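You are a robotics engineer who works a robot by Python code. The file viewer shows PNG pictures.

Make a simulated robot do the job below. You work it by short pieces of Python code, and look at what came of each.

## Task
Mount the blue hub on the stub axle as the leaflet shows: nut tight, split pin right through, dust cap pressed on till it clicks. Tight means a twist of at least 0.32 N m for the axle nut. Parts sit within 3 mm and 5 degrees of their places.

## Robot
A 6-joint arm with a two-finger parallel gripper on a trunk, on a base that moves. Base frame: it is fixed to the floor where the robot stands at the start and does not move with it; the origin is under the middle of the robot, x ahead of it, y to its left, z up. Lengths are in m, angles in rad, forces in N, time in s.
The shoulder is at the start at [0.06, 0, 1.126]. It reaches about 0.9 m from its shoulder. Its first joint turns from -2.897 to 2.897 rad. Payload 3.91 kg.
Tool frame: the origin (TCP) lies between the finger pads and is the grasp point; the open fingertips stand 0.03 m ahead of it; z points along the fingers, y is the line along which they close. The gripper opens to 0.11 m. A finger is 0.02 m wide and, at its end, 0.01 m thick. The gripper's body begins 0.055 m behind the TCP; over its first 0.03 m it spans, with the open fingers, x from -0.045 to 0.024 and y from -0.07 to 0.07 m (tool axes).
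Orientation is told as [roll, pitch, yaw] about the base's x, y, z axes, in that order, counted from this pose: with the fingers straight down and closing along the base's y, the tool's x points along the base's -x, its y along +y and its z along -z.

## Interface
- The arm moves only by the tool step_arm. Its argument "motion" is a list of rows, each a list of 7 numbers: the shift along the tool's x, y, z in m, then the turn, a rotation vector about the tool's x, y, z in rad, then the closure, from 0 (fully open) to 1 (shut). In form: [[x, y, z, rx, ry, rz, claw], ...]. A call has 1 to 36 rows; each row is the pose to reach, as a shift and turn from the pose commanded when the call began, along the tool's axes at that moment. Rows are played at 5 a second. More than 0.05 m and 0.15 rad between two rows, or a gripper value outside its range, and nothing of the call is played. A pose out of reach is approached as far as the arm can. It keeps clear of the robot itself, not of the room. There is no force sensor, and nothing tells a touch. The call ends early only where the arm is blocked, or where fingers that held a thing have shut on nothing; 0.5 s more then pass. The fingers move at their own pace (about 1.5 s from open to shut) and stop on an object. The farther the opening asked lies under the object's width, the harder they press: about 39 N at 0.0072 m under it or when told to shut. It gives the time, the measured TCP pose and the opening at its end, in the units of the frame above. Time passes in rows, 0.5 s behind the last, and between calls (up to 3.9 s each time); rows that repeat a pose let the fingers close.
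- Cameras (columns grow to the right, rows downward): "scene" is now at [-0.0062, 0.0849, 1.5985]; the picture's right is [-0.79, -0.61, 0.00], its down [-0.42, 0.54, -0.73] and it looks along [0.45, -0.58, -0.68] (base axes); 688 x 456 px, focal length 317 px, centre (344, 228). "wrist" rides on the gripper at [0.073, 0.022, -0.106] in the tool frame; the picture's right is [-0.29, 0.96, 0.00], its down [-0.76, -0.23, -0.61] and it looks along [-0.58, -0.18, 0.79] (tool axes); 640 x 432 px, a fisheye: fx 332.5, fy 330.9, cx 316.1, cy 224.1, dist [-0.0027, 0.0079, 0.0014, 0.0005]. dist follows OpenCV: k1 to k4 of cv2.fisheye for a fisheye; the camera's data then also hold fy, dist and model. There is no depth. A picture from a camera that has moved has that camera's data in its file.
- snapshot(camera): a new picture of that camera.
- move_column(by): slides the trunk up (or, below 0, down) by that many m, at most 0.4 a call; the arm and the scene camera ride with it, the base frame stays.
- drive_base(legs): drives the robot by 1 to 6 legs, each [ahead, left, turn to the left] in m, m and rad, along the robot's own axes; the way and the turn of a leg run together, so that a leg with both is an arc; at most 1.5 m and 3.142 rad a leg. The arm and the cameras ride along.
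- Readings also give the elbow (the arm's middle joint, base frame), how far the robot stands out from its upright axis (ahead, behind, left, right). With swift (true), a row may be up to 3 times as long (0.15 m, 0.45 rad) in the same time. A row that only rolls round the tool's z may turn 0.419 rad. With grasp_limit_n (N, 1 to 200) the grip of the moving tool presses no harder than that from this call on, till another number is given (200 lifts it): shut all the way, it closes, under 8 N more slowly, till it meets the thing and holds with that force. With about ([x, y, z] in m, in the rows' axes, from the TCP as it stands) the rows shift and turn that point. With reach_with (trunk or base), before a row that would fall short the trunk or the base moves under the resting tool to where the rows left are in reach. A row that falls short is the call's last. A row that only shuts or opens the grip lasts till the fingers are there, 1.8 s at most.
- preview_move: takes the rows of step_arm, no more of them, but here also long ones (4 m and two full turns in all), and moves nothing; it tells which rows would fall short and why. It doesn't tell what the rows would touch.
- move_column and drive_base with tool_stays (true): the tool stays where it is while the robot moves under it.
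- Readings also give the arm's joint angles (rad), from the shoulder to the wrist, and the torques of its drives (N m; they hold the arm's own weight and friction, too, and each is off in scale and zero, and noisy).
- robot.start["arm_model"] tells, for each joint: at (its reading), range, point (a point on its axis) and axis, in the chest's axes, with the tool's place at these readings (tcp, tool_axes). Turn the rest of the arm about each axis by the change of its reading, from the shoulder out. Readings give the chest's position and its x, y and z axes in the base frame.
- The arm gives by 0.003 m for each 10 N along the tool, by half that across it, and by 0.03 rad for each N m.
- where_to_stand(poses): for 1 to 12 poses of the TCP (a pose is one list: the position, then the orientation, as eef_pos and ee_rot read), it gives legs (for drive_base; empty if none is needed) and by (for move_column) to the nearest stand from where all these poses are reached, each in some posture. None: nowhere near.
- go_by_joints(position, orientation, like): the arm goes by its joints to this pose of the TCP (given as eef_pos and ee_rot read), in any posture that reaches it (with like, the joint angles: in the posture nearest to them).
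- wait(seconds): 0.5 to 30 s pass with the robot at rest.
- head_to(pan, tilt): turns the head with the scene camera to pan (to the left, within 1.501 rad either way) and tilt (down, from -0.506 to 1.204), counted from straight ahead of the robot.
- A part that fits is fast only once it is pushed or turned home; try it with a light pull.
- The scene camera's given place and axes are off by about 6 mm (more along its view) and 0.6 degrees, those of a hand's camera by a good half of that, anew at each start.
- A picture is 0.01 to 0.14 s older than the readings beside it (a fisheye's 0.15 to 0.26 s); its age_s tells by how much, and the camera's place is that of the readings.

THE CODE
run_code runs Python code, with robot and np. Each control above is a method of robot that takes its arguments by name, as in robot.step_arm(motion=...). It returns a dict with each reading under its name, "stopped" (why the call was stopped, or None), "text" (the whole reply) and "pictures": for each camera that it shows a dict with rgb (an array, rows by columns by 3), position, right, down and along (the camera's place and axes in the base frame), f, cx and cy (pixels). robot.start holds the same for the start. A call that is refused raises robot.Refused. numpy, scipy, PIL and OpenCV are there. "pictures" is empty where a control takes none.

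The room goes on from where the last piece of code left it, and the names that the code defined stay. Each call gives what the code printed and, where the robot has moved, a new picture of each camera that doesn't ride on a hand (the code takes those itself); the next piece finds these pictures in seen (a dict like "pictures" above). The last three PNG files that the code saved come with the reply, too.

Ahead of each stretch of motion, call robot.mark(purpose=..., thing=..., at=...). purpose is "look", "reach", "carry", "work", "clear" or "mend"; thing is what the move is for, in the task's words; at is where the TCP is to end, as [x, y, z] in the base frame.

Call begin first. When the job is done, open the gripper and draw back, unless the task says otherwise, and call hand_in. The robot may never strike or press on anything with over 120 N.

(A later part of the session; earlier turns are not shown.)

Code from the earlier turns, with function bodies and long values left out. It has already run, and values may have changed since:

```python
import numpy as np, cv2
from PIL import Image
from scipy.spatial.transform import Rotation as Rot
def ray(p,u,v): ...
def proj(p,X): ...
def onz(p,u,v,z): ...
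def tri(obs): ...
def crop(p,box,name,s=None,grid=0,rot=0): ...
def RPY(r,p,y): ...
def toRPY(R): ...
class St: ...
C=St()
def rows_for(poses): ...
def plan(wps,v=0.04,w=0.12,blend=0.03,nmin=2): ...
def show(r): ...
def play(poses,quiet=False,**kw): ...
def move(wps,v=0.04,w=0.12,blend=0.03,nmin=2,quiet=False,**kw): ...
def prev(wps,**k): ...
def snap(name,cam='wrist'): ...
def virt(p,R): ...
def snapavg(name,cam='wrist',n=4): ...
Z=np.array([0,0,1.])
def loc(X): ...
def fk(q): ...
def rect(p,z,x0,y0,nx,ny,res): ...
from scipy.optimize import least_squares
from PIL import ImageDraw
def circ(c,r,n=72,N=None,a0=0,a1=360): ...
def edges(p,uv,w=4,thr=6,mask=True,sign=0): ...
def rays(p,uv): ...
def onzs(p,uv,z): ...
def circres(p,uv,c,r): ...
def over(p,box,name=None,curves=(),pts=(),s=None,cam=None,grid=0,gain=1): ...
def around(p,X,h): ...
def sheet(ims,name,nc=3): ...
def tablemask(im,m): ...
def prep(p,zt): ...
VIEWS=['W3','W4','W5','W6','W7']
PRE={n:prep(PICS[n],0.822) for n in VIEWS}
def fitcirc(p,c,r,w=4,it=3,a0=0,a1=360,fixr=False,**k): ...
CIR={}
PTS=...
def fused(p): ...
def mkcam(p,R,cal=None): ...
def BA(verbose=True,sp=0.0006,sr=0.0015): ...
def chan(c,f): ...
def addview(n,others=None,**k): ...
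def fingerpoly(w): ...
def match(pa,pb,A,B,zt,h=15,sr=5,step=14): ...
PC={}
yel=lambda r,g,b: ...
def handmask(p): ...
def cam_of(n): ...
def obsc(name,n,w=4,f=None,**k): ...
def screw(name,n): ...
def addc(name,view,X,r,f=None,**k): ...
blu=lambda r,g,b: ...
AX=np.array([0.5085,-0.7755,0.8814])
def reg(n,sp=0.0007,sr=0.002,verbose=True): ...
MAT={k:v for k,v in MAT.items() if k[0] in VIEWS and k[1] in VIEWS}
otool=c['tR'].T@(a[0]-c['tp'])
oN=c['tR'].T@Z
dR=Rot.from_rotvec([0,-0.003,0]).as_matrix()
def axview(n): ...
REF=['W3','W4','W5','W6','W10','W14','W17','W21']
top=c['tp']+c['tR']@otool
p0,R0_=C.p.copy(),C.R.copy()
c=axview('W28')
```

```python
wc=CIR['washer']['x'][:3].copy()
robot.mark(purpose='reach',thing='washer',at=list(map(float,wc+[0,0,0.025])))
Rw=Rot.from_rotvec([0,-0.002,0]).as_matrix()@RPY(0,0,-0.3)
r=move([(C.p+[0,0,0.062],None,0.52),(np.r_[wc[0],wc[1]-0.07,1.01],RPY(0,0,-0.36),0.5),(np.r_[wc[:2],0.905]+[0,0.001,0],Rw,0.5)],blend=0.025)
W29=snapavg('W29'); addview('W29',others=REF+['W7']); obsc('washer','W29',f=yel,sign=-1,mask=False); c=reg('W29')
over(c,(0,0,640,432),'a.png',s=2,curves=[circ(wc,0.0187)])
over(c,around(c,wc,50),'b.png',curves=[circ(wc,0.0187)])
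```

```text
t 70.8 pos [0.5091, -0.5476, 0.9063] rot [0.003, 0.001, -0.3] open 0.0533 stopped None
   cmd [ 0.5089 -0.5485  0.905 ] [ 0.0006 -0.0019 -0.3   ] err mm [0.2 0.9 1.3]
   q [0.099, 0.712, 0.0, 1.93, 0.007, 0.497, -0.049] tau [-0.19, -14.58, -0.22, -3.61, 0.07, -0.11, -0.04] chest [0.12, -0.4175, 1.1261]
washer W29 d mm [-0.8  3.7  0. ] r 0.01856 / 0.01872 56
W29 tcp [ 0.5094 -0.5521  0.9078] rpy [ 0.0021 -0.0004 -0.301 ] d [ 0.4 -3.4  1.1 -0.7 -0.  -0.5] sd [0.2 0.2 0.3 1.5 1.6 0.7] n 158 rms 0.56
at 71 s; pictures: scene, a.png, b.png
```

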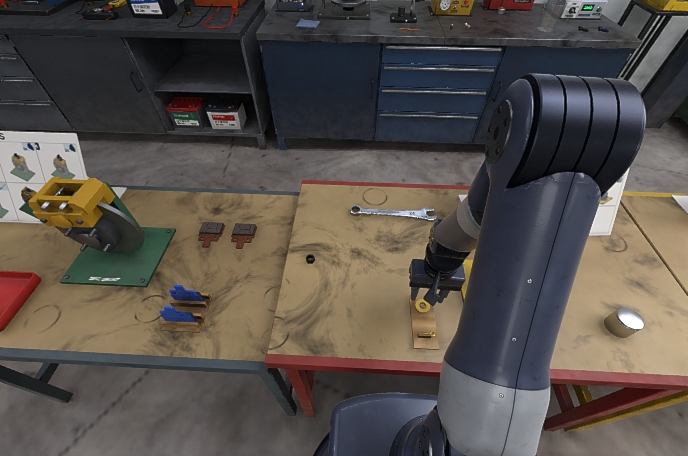

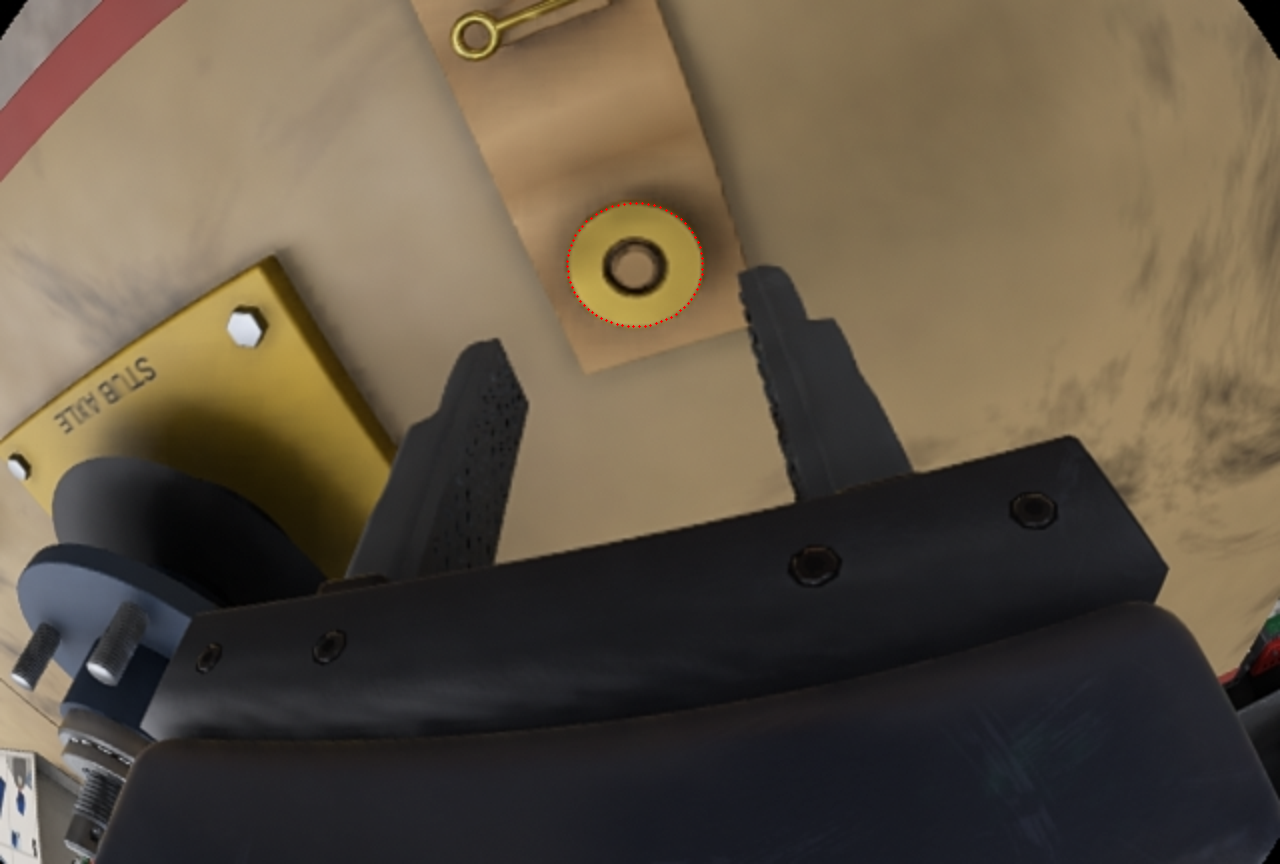

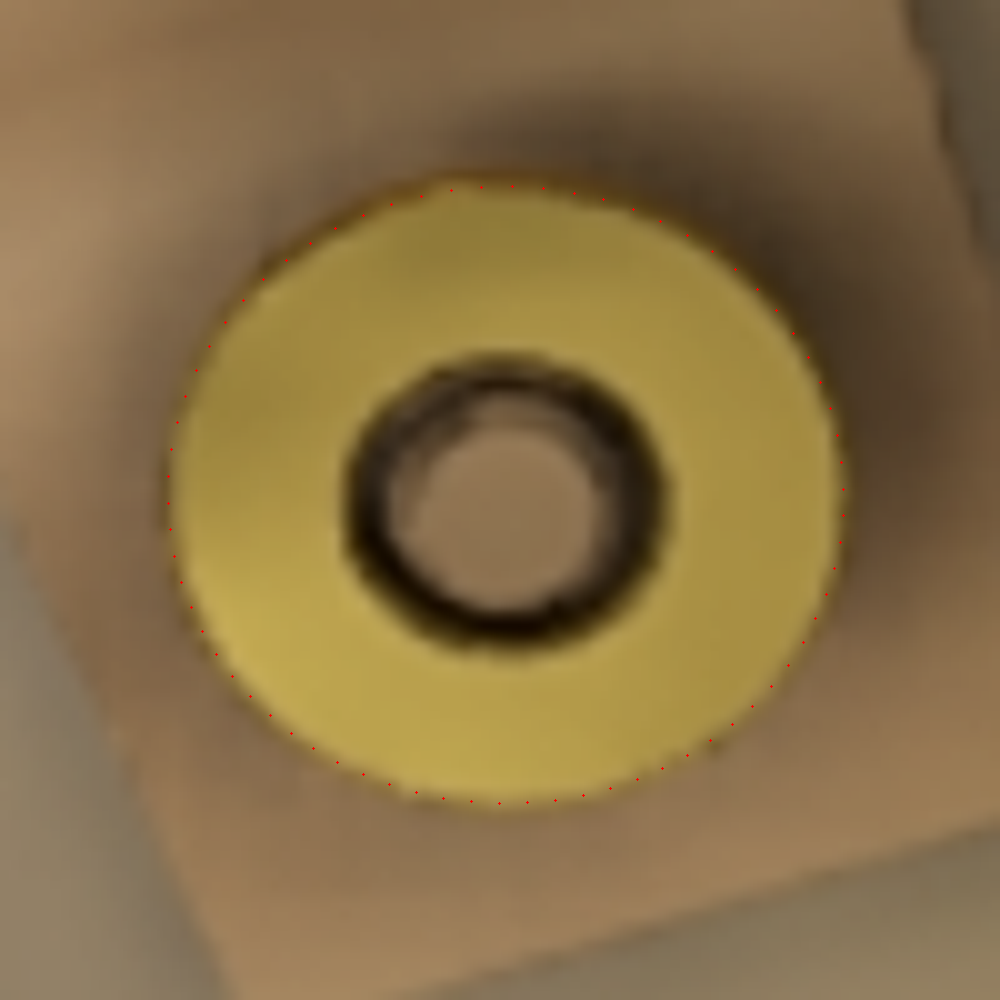

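```python
PTS['NL']['obs']['W29']=(122.3,163.5); PTS['eye']['obs']['W29']=(237.7,17.2)
VIEWS[:]=[n for n in VIEWS if n not in('W23','W24','W25')]
def prune():
    global MAT
    MAT={k:v for k,v in MAT.items() if k[0] in VIEWS and k[1] in VIEWS}
    for k in list(PC):
        if k not in VIEWS: PC.pop(k)
    for D in (PTS,CIR):
        for v in D.values(): v['obs']={n:o for n,o in v['obs'].items() if n in VIEWS}
prune(); BA(False,sp=0.0009,sr=0.0017); wc=CIR['washer']['x'][:3].copy(); print(CIR['washer']['x'],PTS['eye']['x'],CIR['tip']['x'])
c=cam_of('W29'); over(c,(10,335,100,432),'b.png',gain=1.4,grid=10,curves=[circ(CIR['tip']['x'][:3],0.0056)])
err=c['tp']-W29['cp']; print(err)
pg=wc+[0,0,0.0245]-err*[1,0.8,0.8]
r=move([(np.r_[pg[:2],0.885],None,0.52),(pg,None,0.54)],v=0.02)
W30=snapavg('W30'); addview('W30',others=REF+['W7','W29']); obsc('washer','W30',f=yel,sign=-1,mask=False,w=8); c=reg('W30',sp=0.001)
print('washer in tool',c['tR'].T@(wc-c['tp']))
over(c,(200,60,440,260),'a.png',curves=[circ(wc,0.0187)])
```

```text
cam [-0.0058  0.0008  0.0029 -0.0036 -0.0041 -0.0061] sd [0.0004 0.0002 0.0007 0.001  0.0008 0.0008] zt 0.821 0.0008 fin [-0.0003  0.0007 -0.0014]
[ 0.509  -0.5493  0.8382  0.0187] [ 0.4329 -0.5442  0.843 ] [ 0.5087 -0.7755  0.9836  0.0056]
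[ 0.0004 -0.0033  0.0027]
t 72.0 pos [0.5081, -0.5464, 0.8622] rot [0.003, 0.002, -0.301] open 0.0503 stopped None
   cmd [ 0.5086 -0.5466  0.8605] [ 0.0006 -0.0019 -0.3   ] err mm [-0.5  0.2  1.7]
   q [0.094, 0.843, 0.0, 1.916, 0.009, 0.384, -0.045] tau [0.35, -16.67, -0.28, -2.47, 0.02, -0.05, -0.01] chest [0.1202, -0.4175, 1.1261]
washer W30 d mm [-0.8  1.3  0. ] r 0.01857 / 0.01871 42
W30 tcp [ 0.5087 -0.548   0.8639] rpy [ 0.0052  0.0021 -0.3004] d [ 0.1 -0.8  1.5  1.5 -0.9  0.5] sd [0.2 0.2 0.3 1.7 1.7 1. ] n 100 rms 0.39
washer in tool [-0.0006 -0.0012  0.0257]
at 72 s; pictures: scene, b.png, a.png
```

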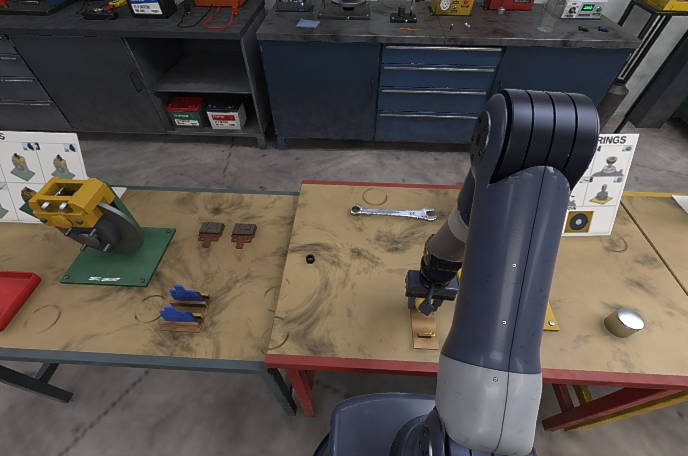

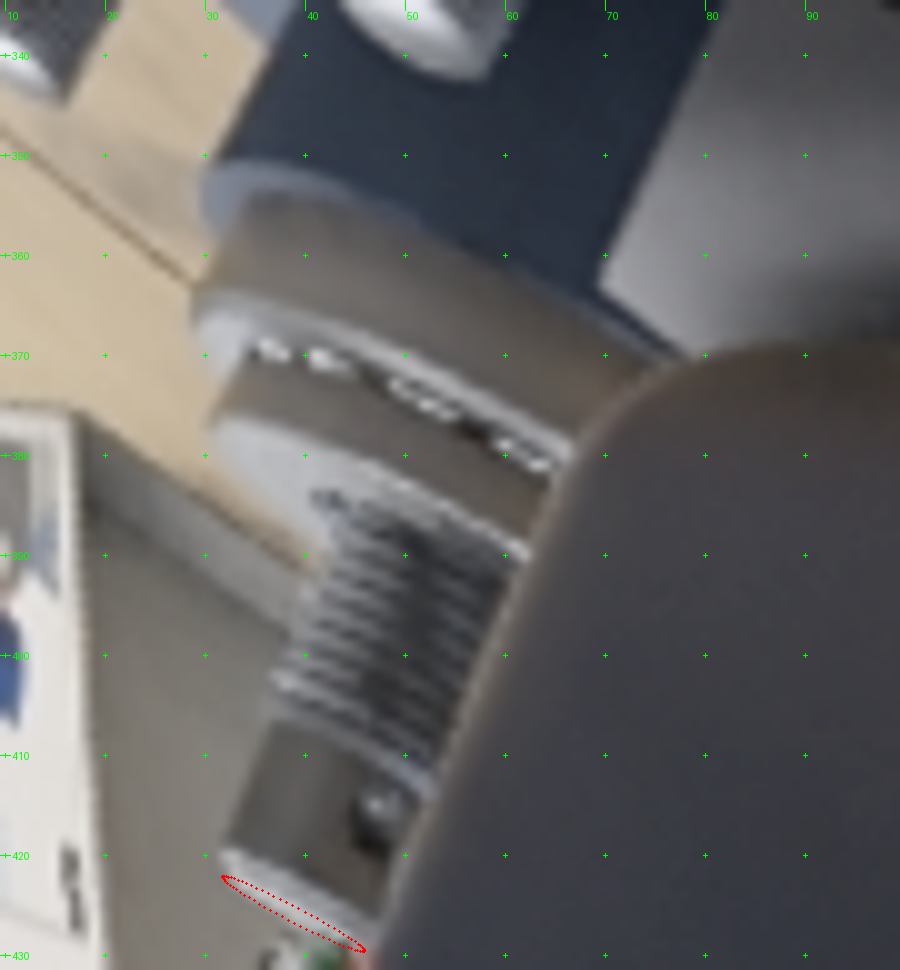

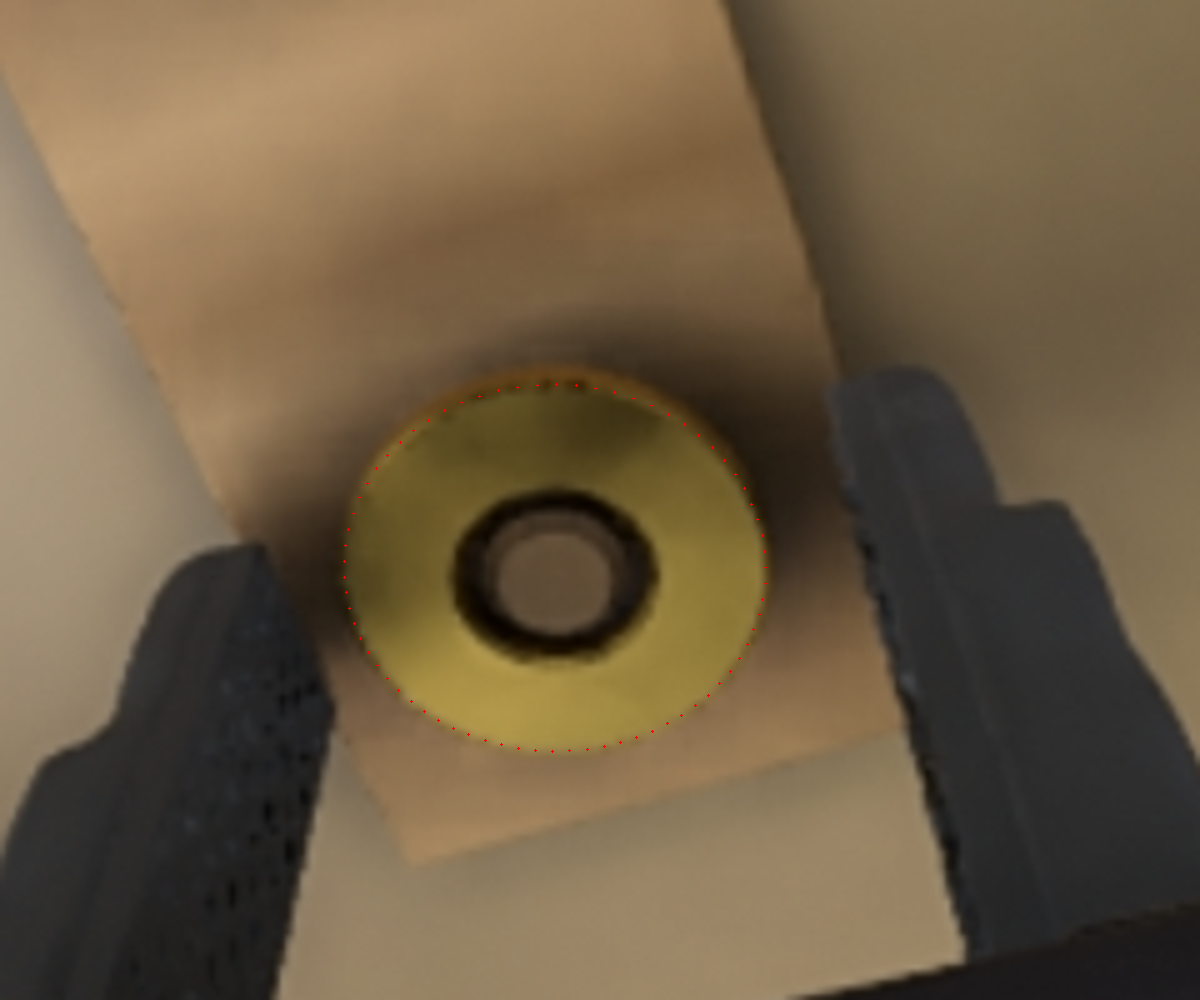

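```python
pq=C.p+[0.0002,-0.001,-0.001]
r=play([(pq,C.R,0.58),(pq,C.R,1.0)],grasp_limit_n=14)
W31=snapavg('W31'); addview('W31',others=REF+['W7','W29','W30']); c=reg('W31',sp=0.001); a=fitcirc(chan(c,yel),wc,0.0187,sign=-1,w=5,mask=False); print(a[:2])
wtool=c['tR'].T@(a[0]-c['tp']); wN=c['tR'].T@Z; print(wtool,wN)
assert 0.033<r['opening']<0.040
over(c,(230,100,400,250),'b.png',s=4)
Ra=Rot.from_rotvec([0.0,-0.002,0]).as_matrix()@RPY(0,0,-0.9)
pa=np.r_[0.5088,-0.7756,0.984+0.012]-Ra@wtool+[0.0,0.001,0]
robot.mark(purpose='carry',thing='washer',at=[0.508,-0.775,0.985])
r=move([(C.p+[0,0,0.11],None,None),(pa+[0.0,0.08,0.025],RPY(0,0,-0.72),None),(pa+[0,0,0.022],Ra,None),(pa,Ra,None)],blend=0.08)
c=axview('W32')
top=c['tp']+c['tR']@wtool; print(top,fitcirc(chan(c,yel),top,0.0187,sign=-1,mask=False)[:2],c['tR']@wN)
over(c,(230,90,400,240),'a.png',curves=[circ(top,0.0187),circ(CIR['tip']['x'][:3],0.0056),circ([*AX[:2],0.9487],0.025)])
```

```text
t 73.8 pos [0.5089, -0.5473, 0.8615] rot [0.003, -0.002, -0.302] open 0.0373 stopped None
   cmd [ 0.5088 -0.5476  0.8595] [ 0.0006 -0.0019 -0.3   ] err mm [0.1 0.3 2. ]
   q [0.094, 0.845, 0.0, 1.916, 0.005, 0.377, -0.044] tau [-0.34, -15.8, -0.34, -1.9, -0.06, 0.19, 0.05] chest [0.1201, -0.4175, 1.1261]
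W31 tcp [ 0.5092 -0.5472  0.8609] rpy [ 0.0005 -0.0043 -0.3073] d [ 0.1  0.3 -0.9 -1.9 -0.9 -6.3] sd [0.3 0.2 0.5 2.1 1.8 1.2] n 106 rms 0.79
(array([ 0.5088, -0.5469,  0.8382]), np.float64(0.018834009630042385))
[0.0006 0.0002 0.0227] [-0.0043  0.0005 -1.    ]
t 76.5 pos [0.5084, -0.7758, 1.0191] rot [-0.001, 0.001, -0.904] open 0.0372 stopped None
   cmd [ 0.509  -0.7751  1.0187] [ 0.0016 -0.0012 -0.9   ] err mm [-0.6 -0.7  0.4]
   q [0.562, 0.684, 0.0, 1.44, -0.002, 1.018, 0.098] tau [-0.21, -18.28, -0.31, -6.27, -0.09, -0.1, 0.02] chest [0.1199, -0.418, 1.1261]
W32 tcp [ 0.5089 -0.7774  1.0196] rpy [-0.0012  0.0016 -0.9041] d [-0.2 -0.7 -0.4  0.9 -0.2 -0.5] sd [0.3 0.3 0.1 1.3 1.1 0.4] n 306 rms 0.27
[ 0.5086 -0.7769  0.9969] (array([ 0.5085, -0.777 ,  0.9969]), np.float64(0.018710709002107497)) [ 0.005  -0.0036  1.    ]
at 76 s; pictures: scene, b.png, a.png
```

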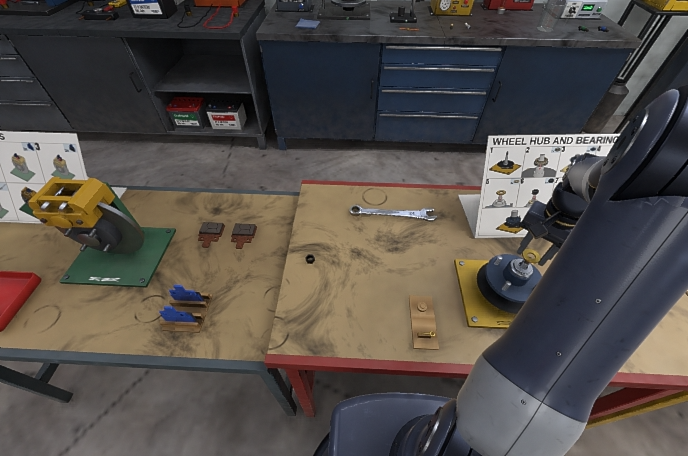

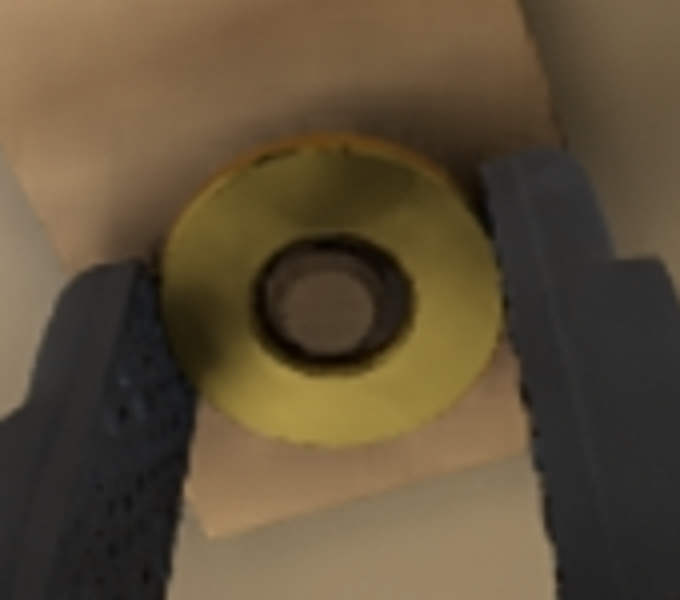

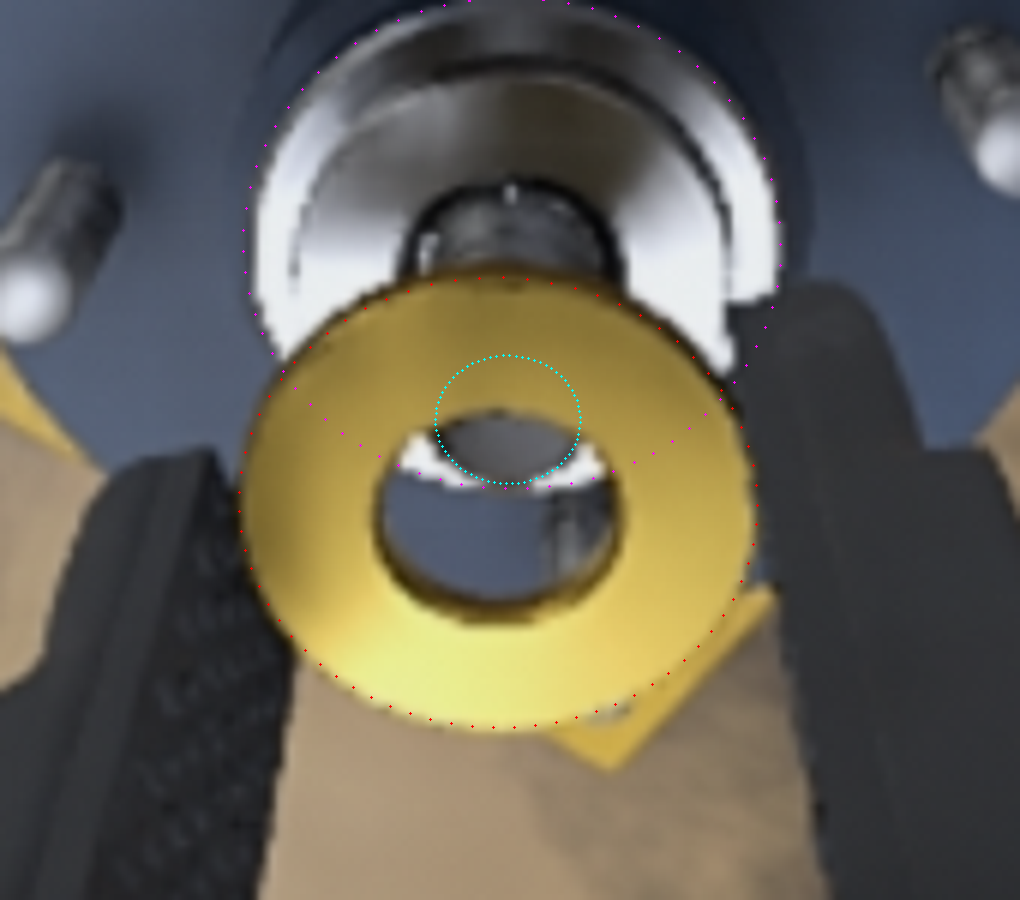

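```python
for n in('W30','W31'): VIEWS.remove(n)
prune()
r=move([(C.p+[0.0004,0.0008,-0.004],None,None),(C.p+[0.0004,0.0008,-0.019],None,None)],v=0.008)
c=axview('W33')
top=c['tp']+c['tR']@wtool; print(top,fitcirc(chan(c,yel),top,0.0187,sign=-1,mask=False)[:2],'tip',fitcirc(c,CIR['tip']['x'][:3],0.0057,mask=False,w=2.5)[:2])
over(c,(230,90,400,240),'a.png',curves=[circ(top,0.0187),circ(CIR['tip']['x'][:3],0.0056),circ([*AX[:2],0.9487],0.025)],gain=1.3)
```

```text
t 77.7 pos [0.5074, -0.7751, 0.9991] rot [-0.003, -0.001, -0.902] open 0.0372 stopped None
   cmd [ 0.5094 -0.7743  0.9997] [ 0.0016 -0.0012 -0.9   ] err mm [-2.  -0.8 -0.6]
   q [0.56, 0.714, 0.0, 1.461, -0.003, 0.967, 0.099] tau [-0.1, -18.07, -0.23, -6.09, -0.02, -0.1, 0.06] chest [0.1199, -0.4181, 1.126]
W33 tcp [ 0.5085 -0.7764  0.9999] rpy [-0.0025 -0.0013 -0.9026] d [ 0.1 -1.   0.5 -0.9 -0.6  0.4] sd [0.3 0.3 0.1 1.4 1.1 0.4] n 300 rms 0.28
[ 0.5082 -0.776   0.9772] (array([ 0.5082, -0.7761,  0.9772]), np.float64(0.018734984331316512)) tip (array([ 0.5089, -0.776 ,  0.9836]), np.float64(0.005705179165097836))
at 78 s; pictures: scene, a.png
```

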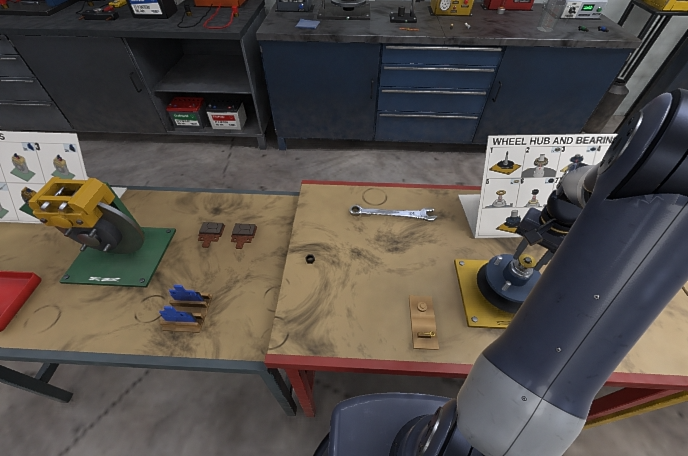

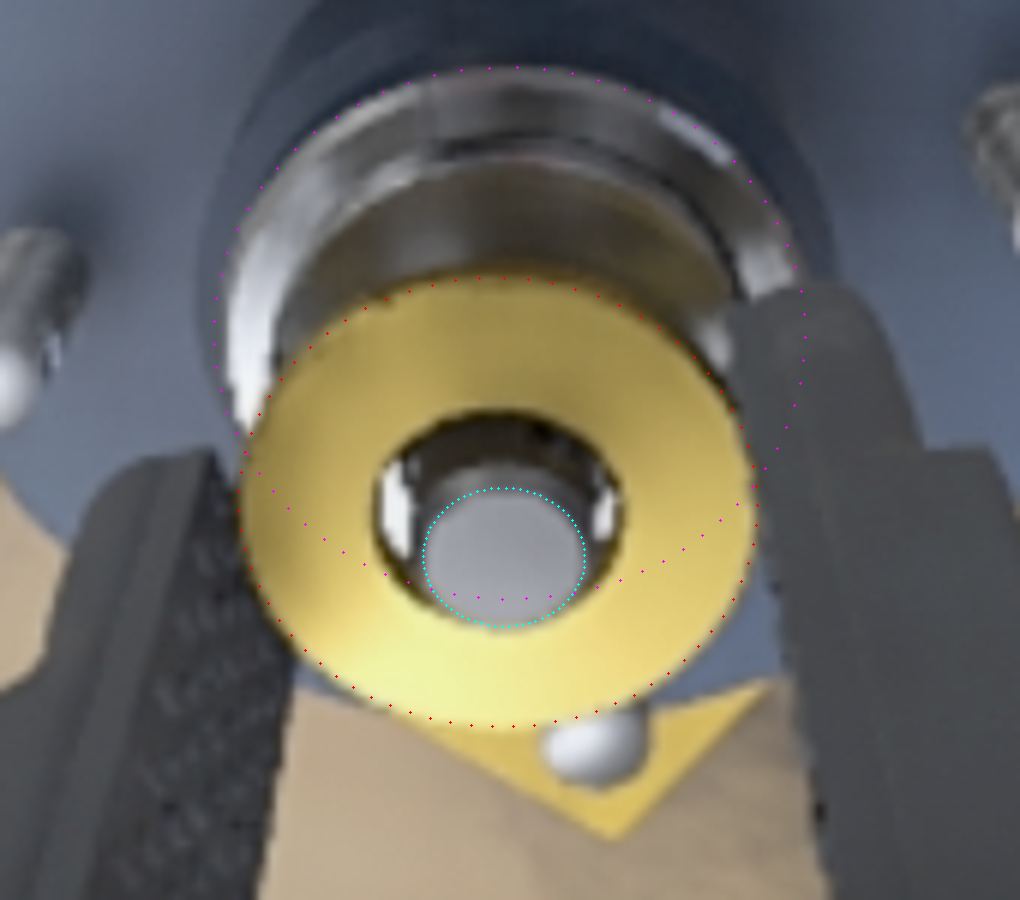

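```python
r=move([(C.p+[0.0007,0.0001,-0.002],None,None),(C.p+[0.0007,0.0001,-0.0152],None,None)],v=0.005)
c=axview('W34')
top=c['tp']+c['tR']@wtool; a=fitcirc(chan(c,yel),top,0.0187,sign=-1,mask=False); print(top,a[:2])
over(c,(230,100,400,260),'a.png',curves=[circ(top,0.0187)],gain=1.3,s=5)
assert np.linalg.norm(a[0]-top)<0.001 and len(a[2])>35
robot.mark(purpose='clear',thing='washer',at=list(map(float,C.p+[0,0,0.05])))
r=play([(C.p+[0,0,0.0005],C.R,0.55)])
c=axview('W35')
for z in (0.957,0.958,0.959): print(z,fitcirc(chan(c,yel),[0.5088,-0.7757,z],0.0187,sign=-1,mask=False)[:2])
over(c,(230,100,400,260),'b.png',curves=[circ([0.5088,-0.7757,0.9575],0.0187)],gain=1.3)
```

```text
t 78.9 pos [0.5093, -0.7749, 0.9864] rot [-0.003, 0.001, -0.902] open 0.0372 stopped None
   cmd [ 0.5101 -0.7742  0.9845] [ 0.0016 -0.0012 -0.9   ] err mm [-0.8 -0.7  1.9]
   q [0.559, 0.744, 0.0, 1.463, -0.003, 0.939, 0.101] tau [-0.18, -18.55, -0.37, -6.94, 0.12, -0.51, 0.01] chest [0.1197, -0.418, 1.126]
W34 tcp [ 0.5095 -0.7762  0.9874] rpy [-0.0026  0.0009 -0.9028] d [-0.3 -0.7  1.7 -0.6 -1.1 -0.3] sd [0.3 0.3 0.1 1.4 1.2 0.4] n 294 rms 0.32
[ 0.5093 -0.7757  0.9647] (array([ 0.5091, -0.7757,  0.9647]), np.float64(0.018783628089326675))
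t 79.5 pos [0.5109, -0.7761, 0.9856] rot [-0.003, 0.001, -0.902] open 0.0493 stopped None
   cmd [ 0.5101 -0.7742  0.985 ] [ 0.0016 -0.0012 -0.9   ] err mm [ 0.8 -1.9  0.6]
   q [0.559, 0.744, 0.0, 1.459, -0.003, 0.941, 0.101] tau [0.42, -18.56, -0.26, -5.76, 0.01, -0.08, 0.0] chest [0.12, -0.4181, 1.126]
W35 tcp [ 0.5105 -0.7766  0.9862] rpy [-0.0035  0.0012 -0.9028] d [-0.5 -0.2  0.1 -0.4 -0.1  0.1] sd [0.3 0.3 0.1 1.3 1.2 0.4] n 294 rms 0.25
0.957 (array([ 0.5093, -0.7764,  0.957 ]), np.float64(0.018965998193491134))
0.958 (array([ 0.5092, -0.7759,  0.958 ]), np.float64(0.018825191533517156))
0.959 (array([ 0.509 , -0.7754,  0.959 ]), np.float64(0.018678771074969312))
at 80 s; pictures: scene, a.png, b.png
```

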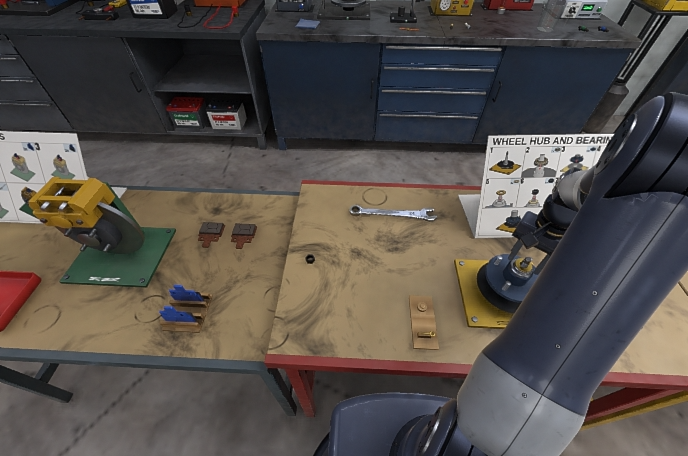

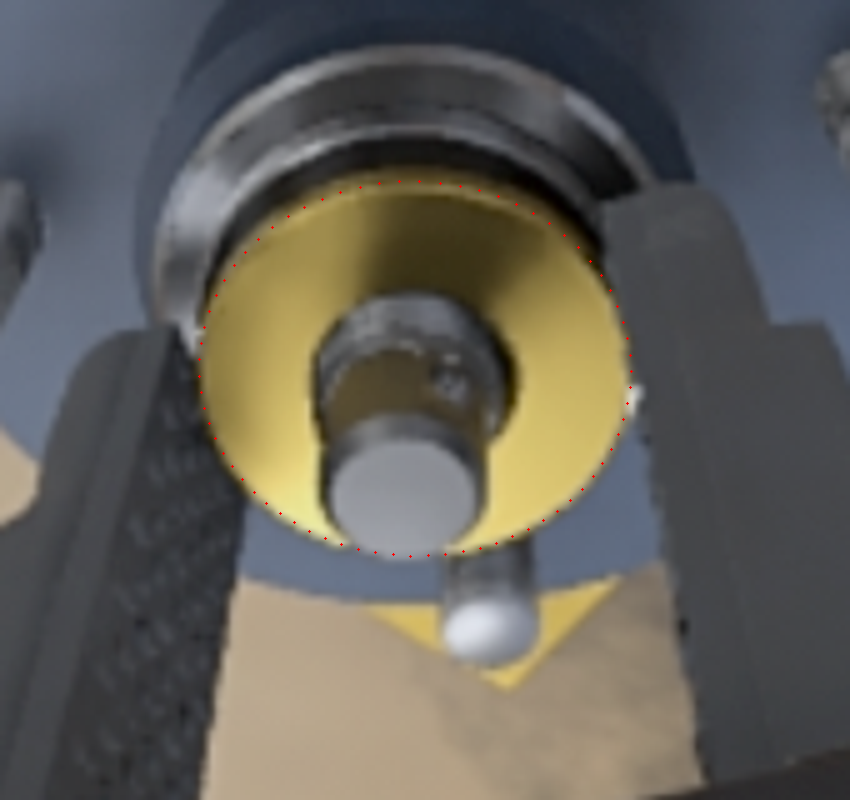

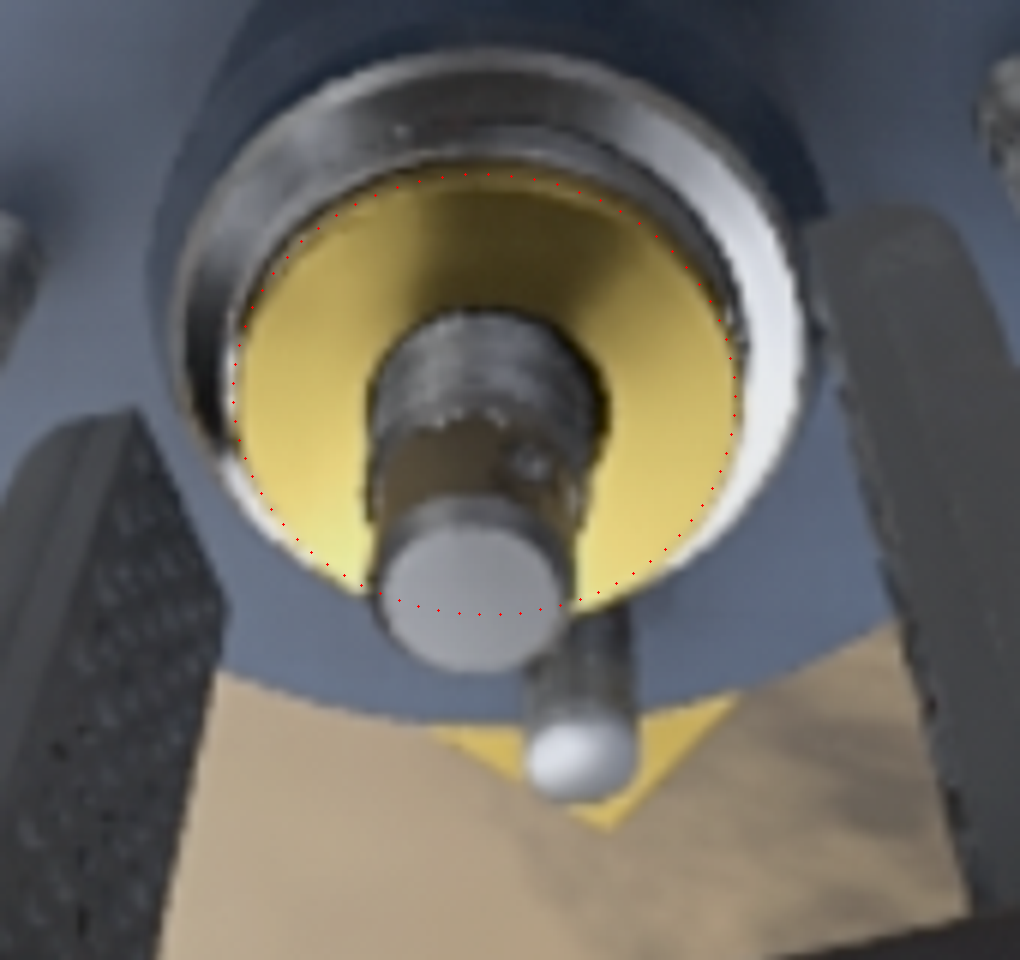

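```python
nc,e=tri([(cam_of('W5'),608.5,77.5),(cam_of('W6'),562,207)]);print(nc,e)
def topview(c,X,h=0.025,res=0.0001,gain=1.0,curves=()):
    n=int(2*h/res); im=rect(c,X[2],X[0]-h,X[1]-h,n,n,res)[0]; im=(255*(im/255.)**(1/gain)).astype(np.uint8)
    im=Image.fromarray(np.ascontiguousarray(im.transpose(1,0,2)[::-1])); d=ImageDraw.Draw(im)
    cols=[(255,0,0),(0,255,255),(255,0,255),(0,255,0)]
    for i,P in enumerate(curves):
        for q in np.atleast_2d(P):
            q=onzs(c,np.atleast_2d(proj(c,q)),X[2])[0]; u=(q[0]-X[0]+h)/res; v=n-1-(q[1]-X[1]+h)/res; d.ellipse([u-1,v-1,u+1,v+1],fill=cols[i%4])
    return im
def hexa(c,a,af=0.024,n=6):
    r=af/np.sqrt(3); P=[np.array(c)+r*np.array([np.cos(a+k*np.pi/3),np.sin(a+k*np.pi/3),0]) for k in range(7)]
    return np.vstack([np.linspace(P[k],P[k+1],n,endpoint=False) for k in range(6)])
nc=onz(cam_of('W6'),560.3,205.7,0.8275)
sheet([topview(cam_of(n),nc,gain=1.8,curves=[hexa(nc+[0,0,0.0065],0.6),hexa(nc-[0,0,0.0065],0.6)]) for n in('W5','W6','W14')],'a.png'); print(nc)
```

```text
[ 0.7175 -0.2844  0.8284] [0.00019535522304989906, 0.00019535522305005908]
[ 0.7153 -0.2857  0.8275]
at 80 s; pictures: a.png
```

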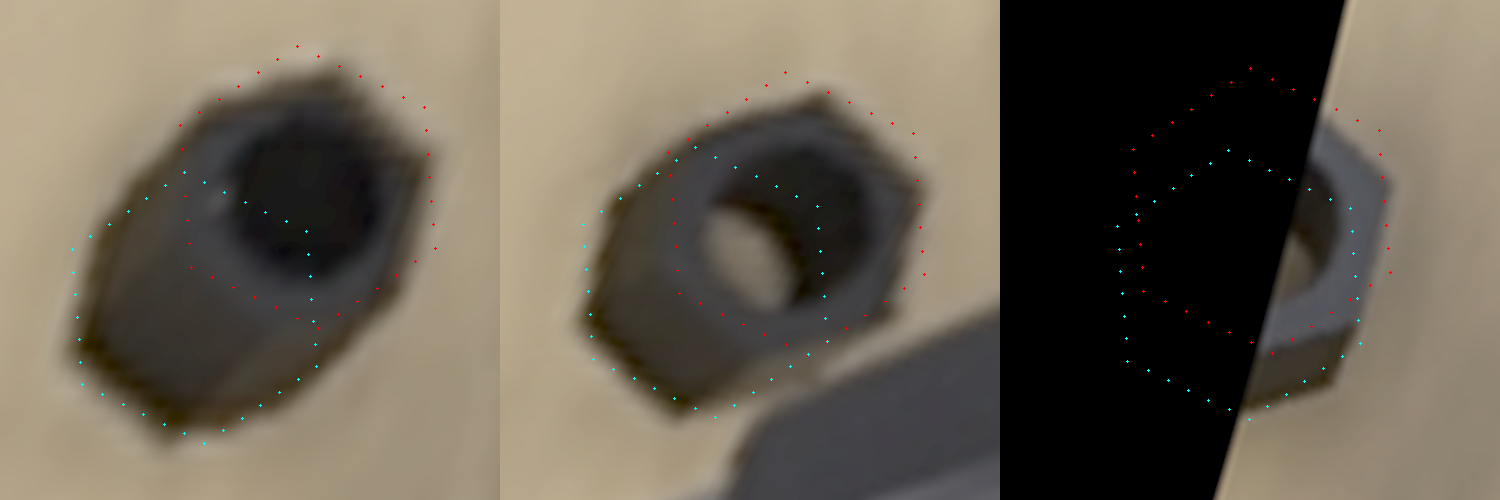

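```python
robot.mark(purpose='reach',thing='axle nut',at=[0.715,-0.286,0.854])
Rn=Rot.from_rotvec([0,-0.002,0]).as_matrix()@RPY(0,0,0.28)
r=move([(C.p+[0,0,0.058],None,0.55),(C.p+[0.045,0.1,0.05],RPY(0,0,-0.66),0.58),(np.r_[nc[:2],0.90]+[0,0.002,0],Rn,0.62)],blend=0.025)
W36=snapavg('W36'); addview('W36',others=REF+['W7','W22']); c=reg('W36',sp=0.001)
sheet([over(c,(200,50,440,250),s=3,gain=1.4),topview(c,nc+[0,0,0.0065],gain=1.8,curves=[hexa(nc+[0,0,0.0065],0.28),hexa(nc-[0,0,0.0065],0.28)])],'a.png')
```

```text
t 84.1 pos [0.7144, -0.2867, 0.9011] rot [0.001, 0.0, 0.282] open 0.0433 stopped None
   cmd [ 0.7153 -0.2837  0.9   ] [-0.0006 -0.0019  0.28  ] err mm [-0.9 -3.   1.1]
   q [-0.51, 1.058, 0.0, 1.15, 0.003, 0.934, -0.017] tau [0.33, -22.94, -0.14, -5.89, 0.02, -0.07, -0.03] chest [0.1225, -0.4165, 1.1263]
W36 tcp [ 0.7153 -0.285   0.9006] rpy [0.0026 0.0002 0.2804] d [ 0.8  1.1 -1.1  0.9 -0.8 -0.4] sd [0.2 0.2 0.2 1.6 1.8 0.9] n 86 rms 0.62
at 84 s; pictures: scene, a.png
```

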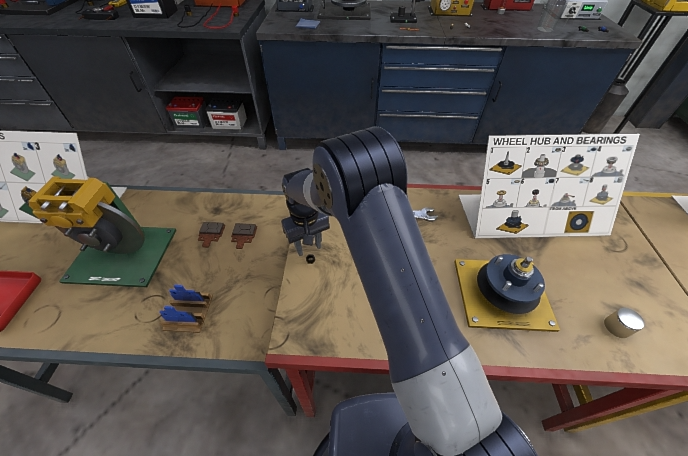

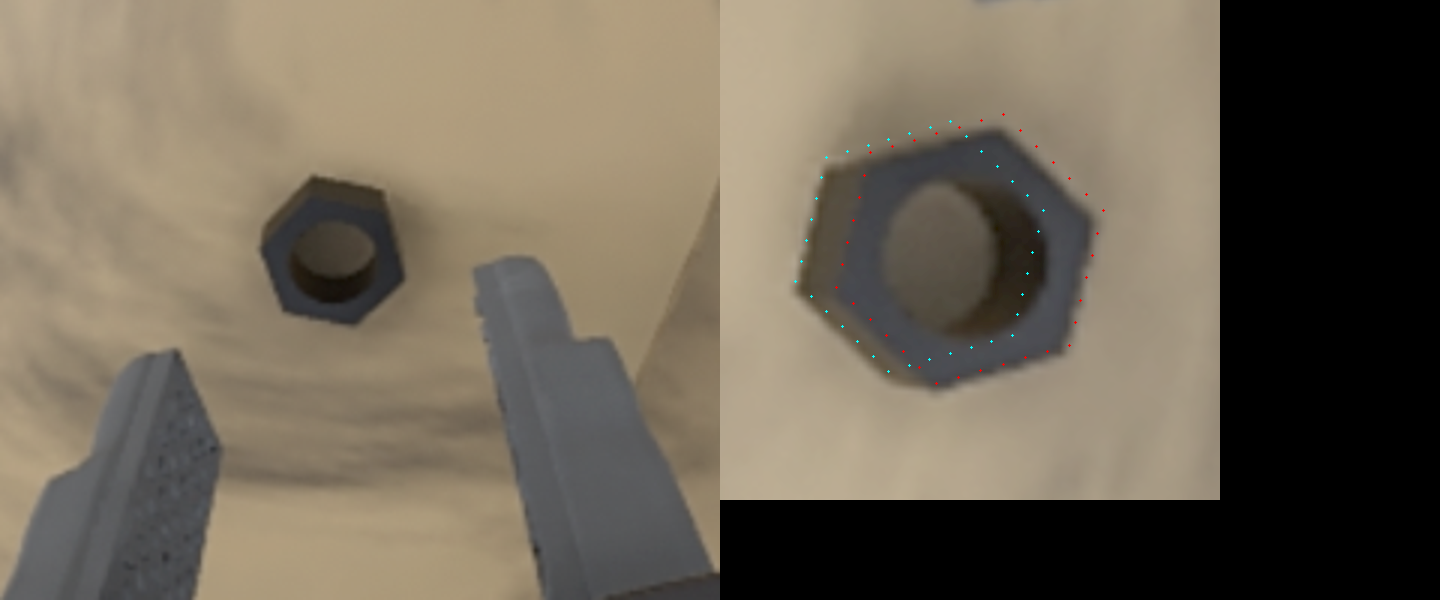

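```python
nc=np.array([0.7147,-0.2867,0.8275]); err=c['tp']-W36['cp']
Rn=Rot.from_rotvec([0,-0.002,0]).as_matrix()@RPY(0,0,0.29)
pg=np.r_[nc[:2],0.8545]-err
r=move([(pg,Rn,0.68)],v=0.02)
W37=snapavg('W37'); addview('W37',others=REF+['W22','W36']); c=reg('W37',sp=0.001)
def fitnut(c,cen,a,h=0.013,w=4,mask=False,freez=False):
    x=np.r_[cen,a]
    def sil(x,n=140):
        P=np.vstack([hexa(x[:3]+[0,0,h/2],x[3],n=1),hexa(x[:3]-[0,0,h/2],x[3],n=1)]); H=cv2.convexHull(proj(c,P).astype(np.float32))[:,0].astype(float); return H
    for it in range(3):
        H=sil(x); uv=np.vstack([np.linspace(H[k],H[(k+1)%len(H)],10)[1:-1] for k in range(len(H))]); E=edges(c,uv,w=w if it==0 else 2.5,mask=mask,sign=1)
        def f(y):
            H=sil(np.r_[y[:2],y[3] if freez else x[2],y[2]]); T=np.roll(H,-1,0)-H; T/=np.linalg.norm(T,axis=1)[:,None]; N=np.c_[T[:,1],-T[:,0]]; N*=np.sign(np.sum(N*(H-H.mean(0)),1))[:,None]
            return np.max(np.einsum('ijk,jk->ij',E[:,None]-H[None],N),1)
        so=least_squares(f,np.r_[x[:2],x[3],x[2]],x_scale=[1e-3,1e-3,.05,1e-3],diff_step=1e-4,loss='cauchy',f_scale=0.4); x=np.r_[so.x[:2],so.x[3] if freez else x[2],so.x[2]]
    return x
x=fitnut(c,nc,0.29); print(x,'in tool',c['tR'].T@(x[:3]-c['tp']))
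sheet([over(c,(200,50,440,250),s=3,gain=1.4),topview(c,nc+[0,0,0.0065],gain=1.8,curves=[hexa(x[:3]+[0,0,0.0065],x[3]),hexa(x[:3]-[0,0,0.0065],x[3])])],'a.png')
```

```text
t 85.3 pos [0.7142, -0.2864, 0.8541] rot [-0.004, -0.002, 0.291] open 0.0361 stopped None
   cmd [ 0.7147 -0.2854  0.8539] [-0.0006 -0.0019  0.29  ] err mm [-0.5 -1.   0.2]
   q [-0.51, 1.145, 0.0, 1.141, -0.003, 0.85, -0.023] tau [0.57, -23.4, -0.23, -5.38, 0.05, -0.09, -0.03] chest [0.1226, -0.4165, 1.1264]
W37 tcp [ 0.7143 -0.2872  0.857 ] rpy [-0.0014 -0.0031  0.2892] d [-0.  -0.4  2.3  1.5  0.4 -0.4] sd [0.1 0.1 0.2 1.7 1.9 1. ] n 90 rms 0.69
[ 0.7151 -0.2866  0.8275  0.2794] in tool [-0.0009  0.0004  0.0295]
at 85 s; pictures: scene, a.png
```

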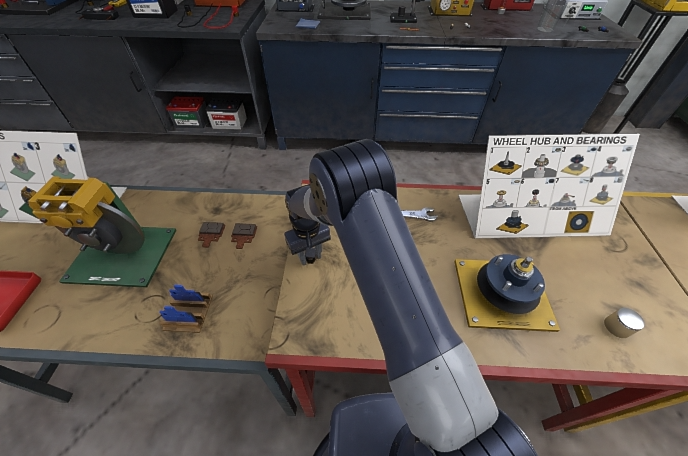

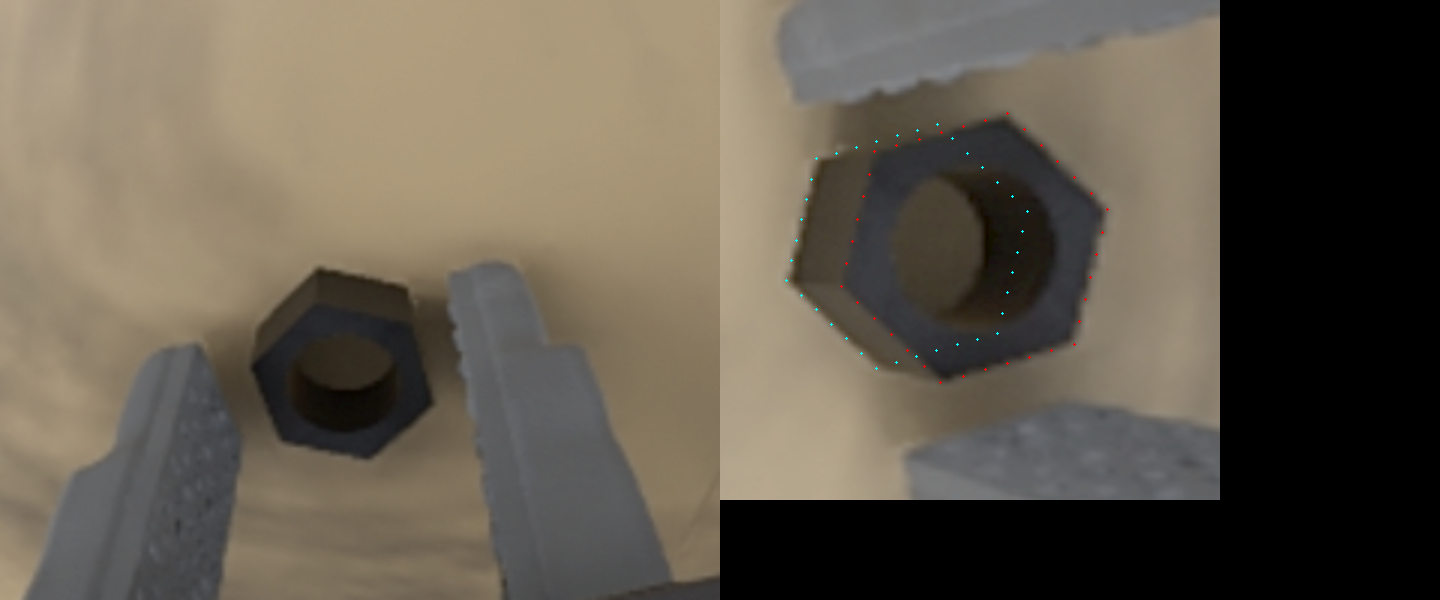

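```python
pq=C.p+[0.0008,0.0003,-0.002]
r=play([(pq,C.R,0.70),(pq,C.R,1.0)],grasp_limit_n=200)
W38=snapavg('W38'); addview('W38',others=REF+['W22','W36']); c=reg('W38',sp=0.001)
x=fitnut(c,x[:3],0.29,mask=True); ntool=c['tR'].T@(x[:3]-c['tp']); print(x,'in tool',ntool)
sheet([over(c,(200,50,440,250),s=3,gain=1.4),topview(c,nc+[0,0,0.0065],gain=1.8,curves=[hexa(x[:3]+[0,0,0.0065],x[3]),hexa(x[:3]-[0,0,0.0065],x[3])])],'b.png')
assert 0.020<r['opening']<0.0255
for n in('W37','W38'): VIEWS.remove(n)
prune()
Ra=Rot.from_rotvec([0.0,-0.002,0]).as_matrix()@RPY(0,0,2.08)
pa=np.r_[0.5092,-0.7748,0.984+0.006+0.0335]
robot.mark(purpose='carry',thing='axle nut',at=[0.509,-0.776,1.0])
wps=[(C.p+[-0.01,-0.01,0.09],RPY(0,0,0.5),None),(pa+[0.035,0.08,0.025],RPY(0,0,1.8),None),(pa+[0,0,0.022],Ra,None),(pa,Ra,None)]
prev(wps,blend=0.08)
r=move(wps,blend=0.08)
c=axview('W39'); cen=c['tp']+c['tR']@ntool; print(cen)
over(c,(230,90,400,240),'a.png',curves=[hexa(cen+[0,0,0.0065],2.08),circ(CIR['tip']['x'][:3],0.0056),circ([0.5091,-0.7757,0.9583],0.0187)],gain=1.4)
```

```text
t 86.0 pos [0.7159, -0.2864, 0.8526] rot [-0.004, -0.002, 0.291] open 0.0231 stopped None
   cmd [ 0.7155 -0.2851  0.8519] [-0.0006 -0.0019  0.29  ] err mm [ 0.4 -1.3  0.7]
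   q [-0.511, 1.152, 0.0, 1.134, -0.003, 0.852, -0.021] tau [0.66, -22.2, -0.31, -4.64, -0.02, 0.08, -0.05] chest [0.1224, -0.4165, 1.1264]
W38 tcp [ 0.7153 -0.287   0.8529] rpy [-0.0013 -0.002   0.2877] d [-0.4 -0.6 -0.5  1.6  0.6 -2.2] sd [0.1 0.1 0.2 1.8 1.9 1.3] n 80 rms 0.66
[ 0.7154 -0.287   0.8275  0.2833] in tool [-0.0001  0.0001  0.0254]
every row is in reach
t 90.8 pos [0.5089, -0.7758, 1.0254] rot [0.001, 0.003, 2.076] open 0.0231 stopped None
   cmd [ 0.5092 -0.7748  1.0235] [-0.0017  0.001   2.08  ] err mm [-0.3 -1.   1.9]
   q [0.562, 0.672, 0.0, 1.442, 0.0, 1.026, -2.882] tau [0.54, -17.46, -0.15, -6.88, 0.05, -0.02, -0.05] chest [0.1217, -0.4176, 1.1257]
W39 tcp [ 0.5077 -0.7765  1.0249] rpy [ 0.0011 -0.0018  2.0765] d [-1.1 -0.6 -0.1  2.3  2.4  0.8] sd [0.4 0.3 0.2 1.2 1.3 0.6] n 360 rms 0.26
[ 0.5076 -0.7764  0.9995]
at 91 s; pictures: scene, b.png, a.png
```

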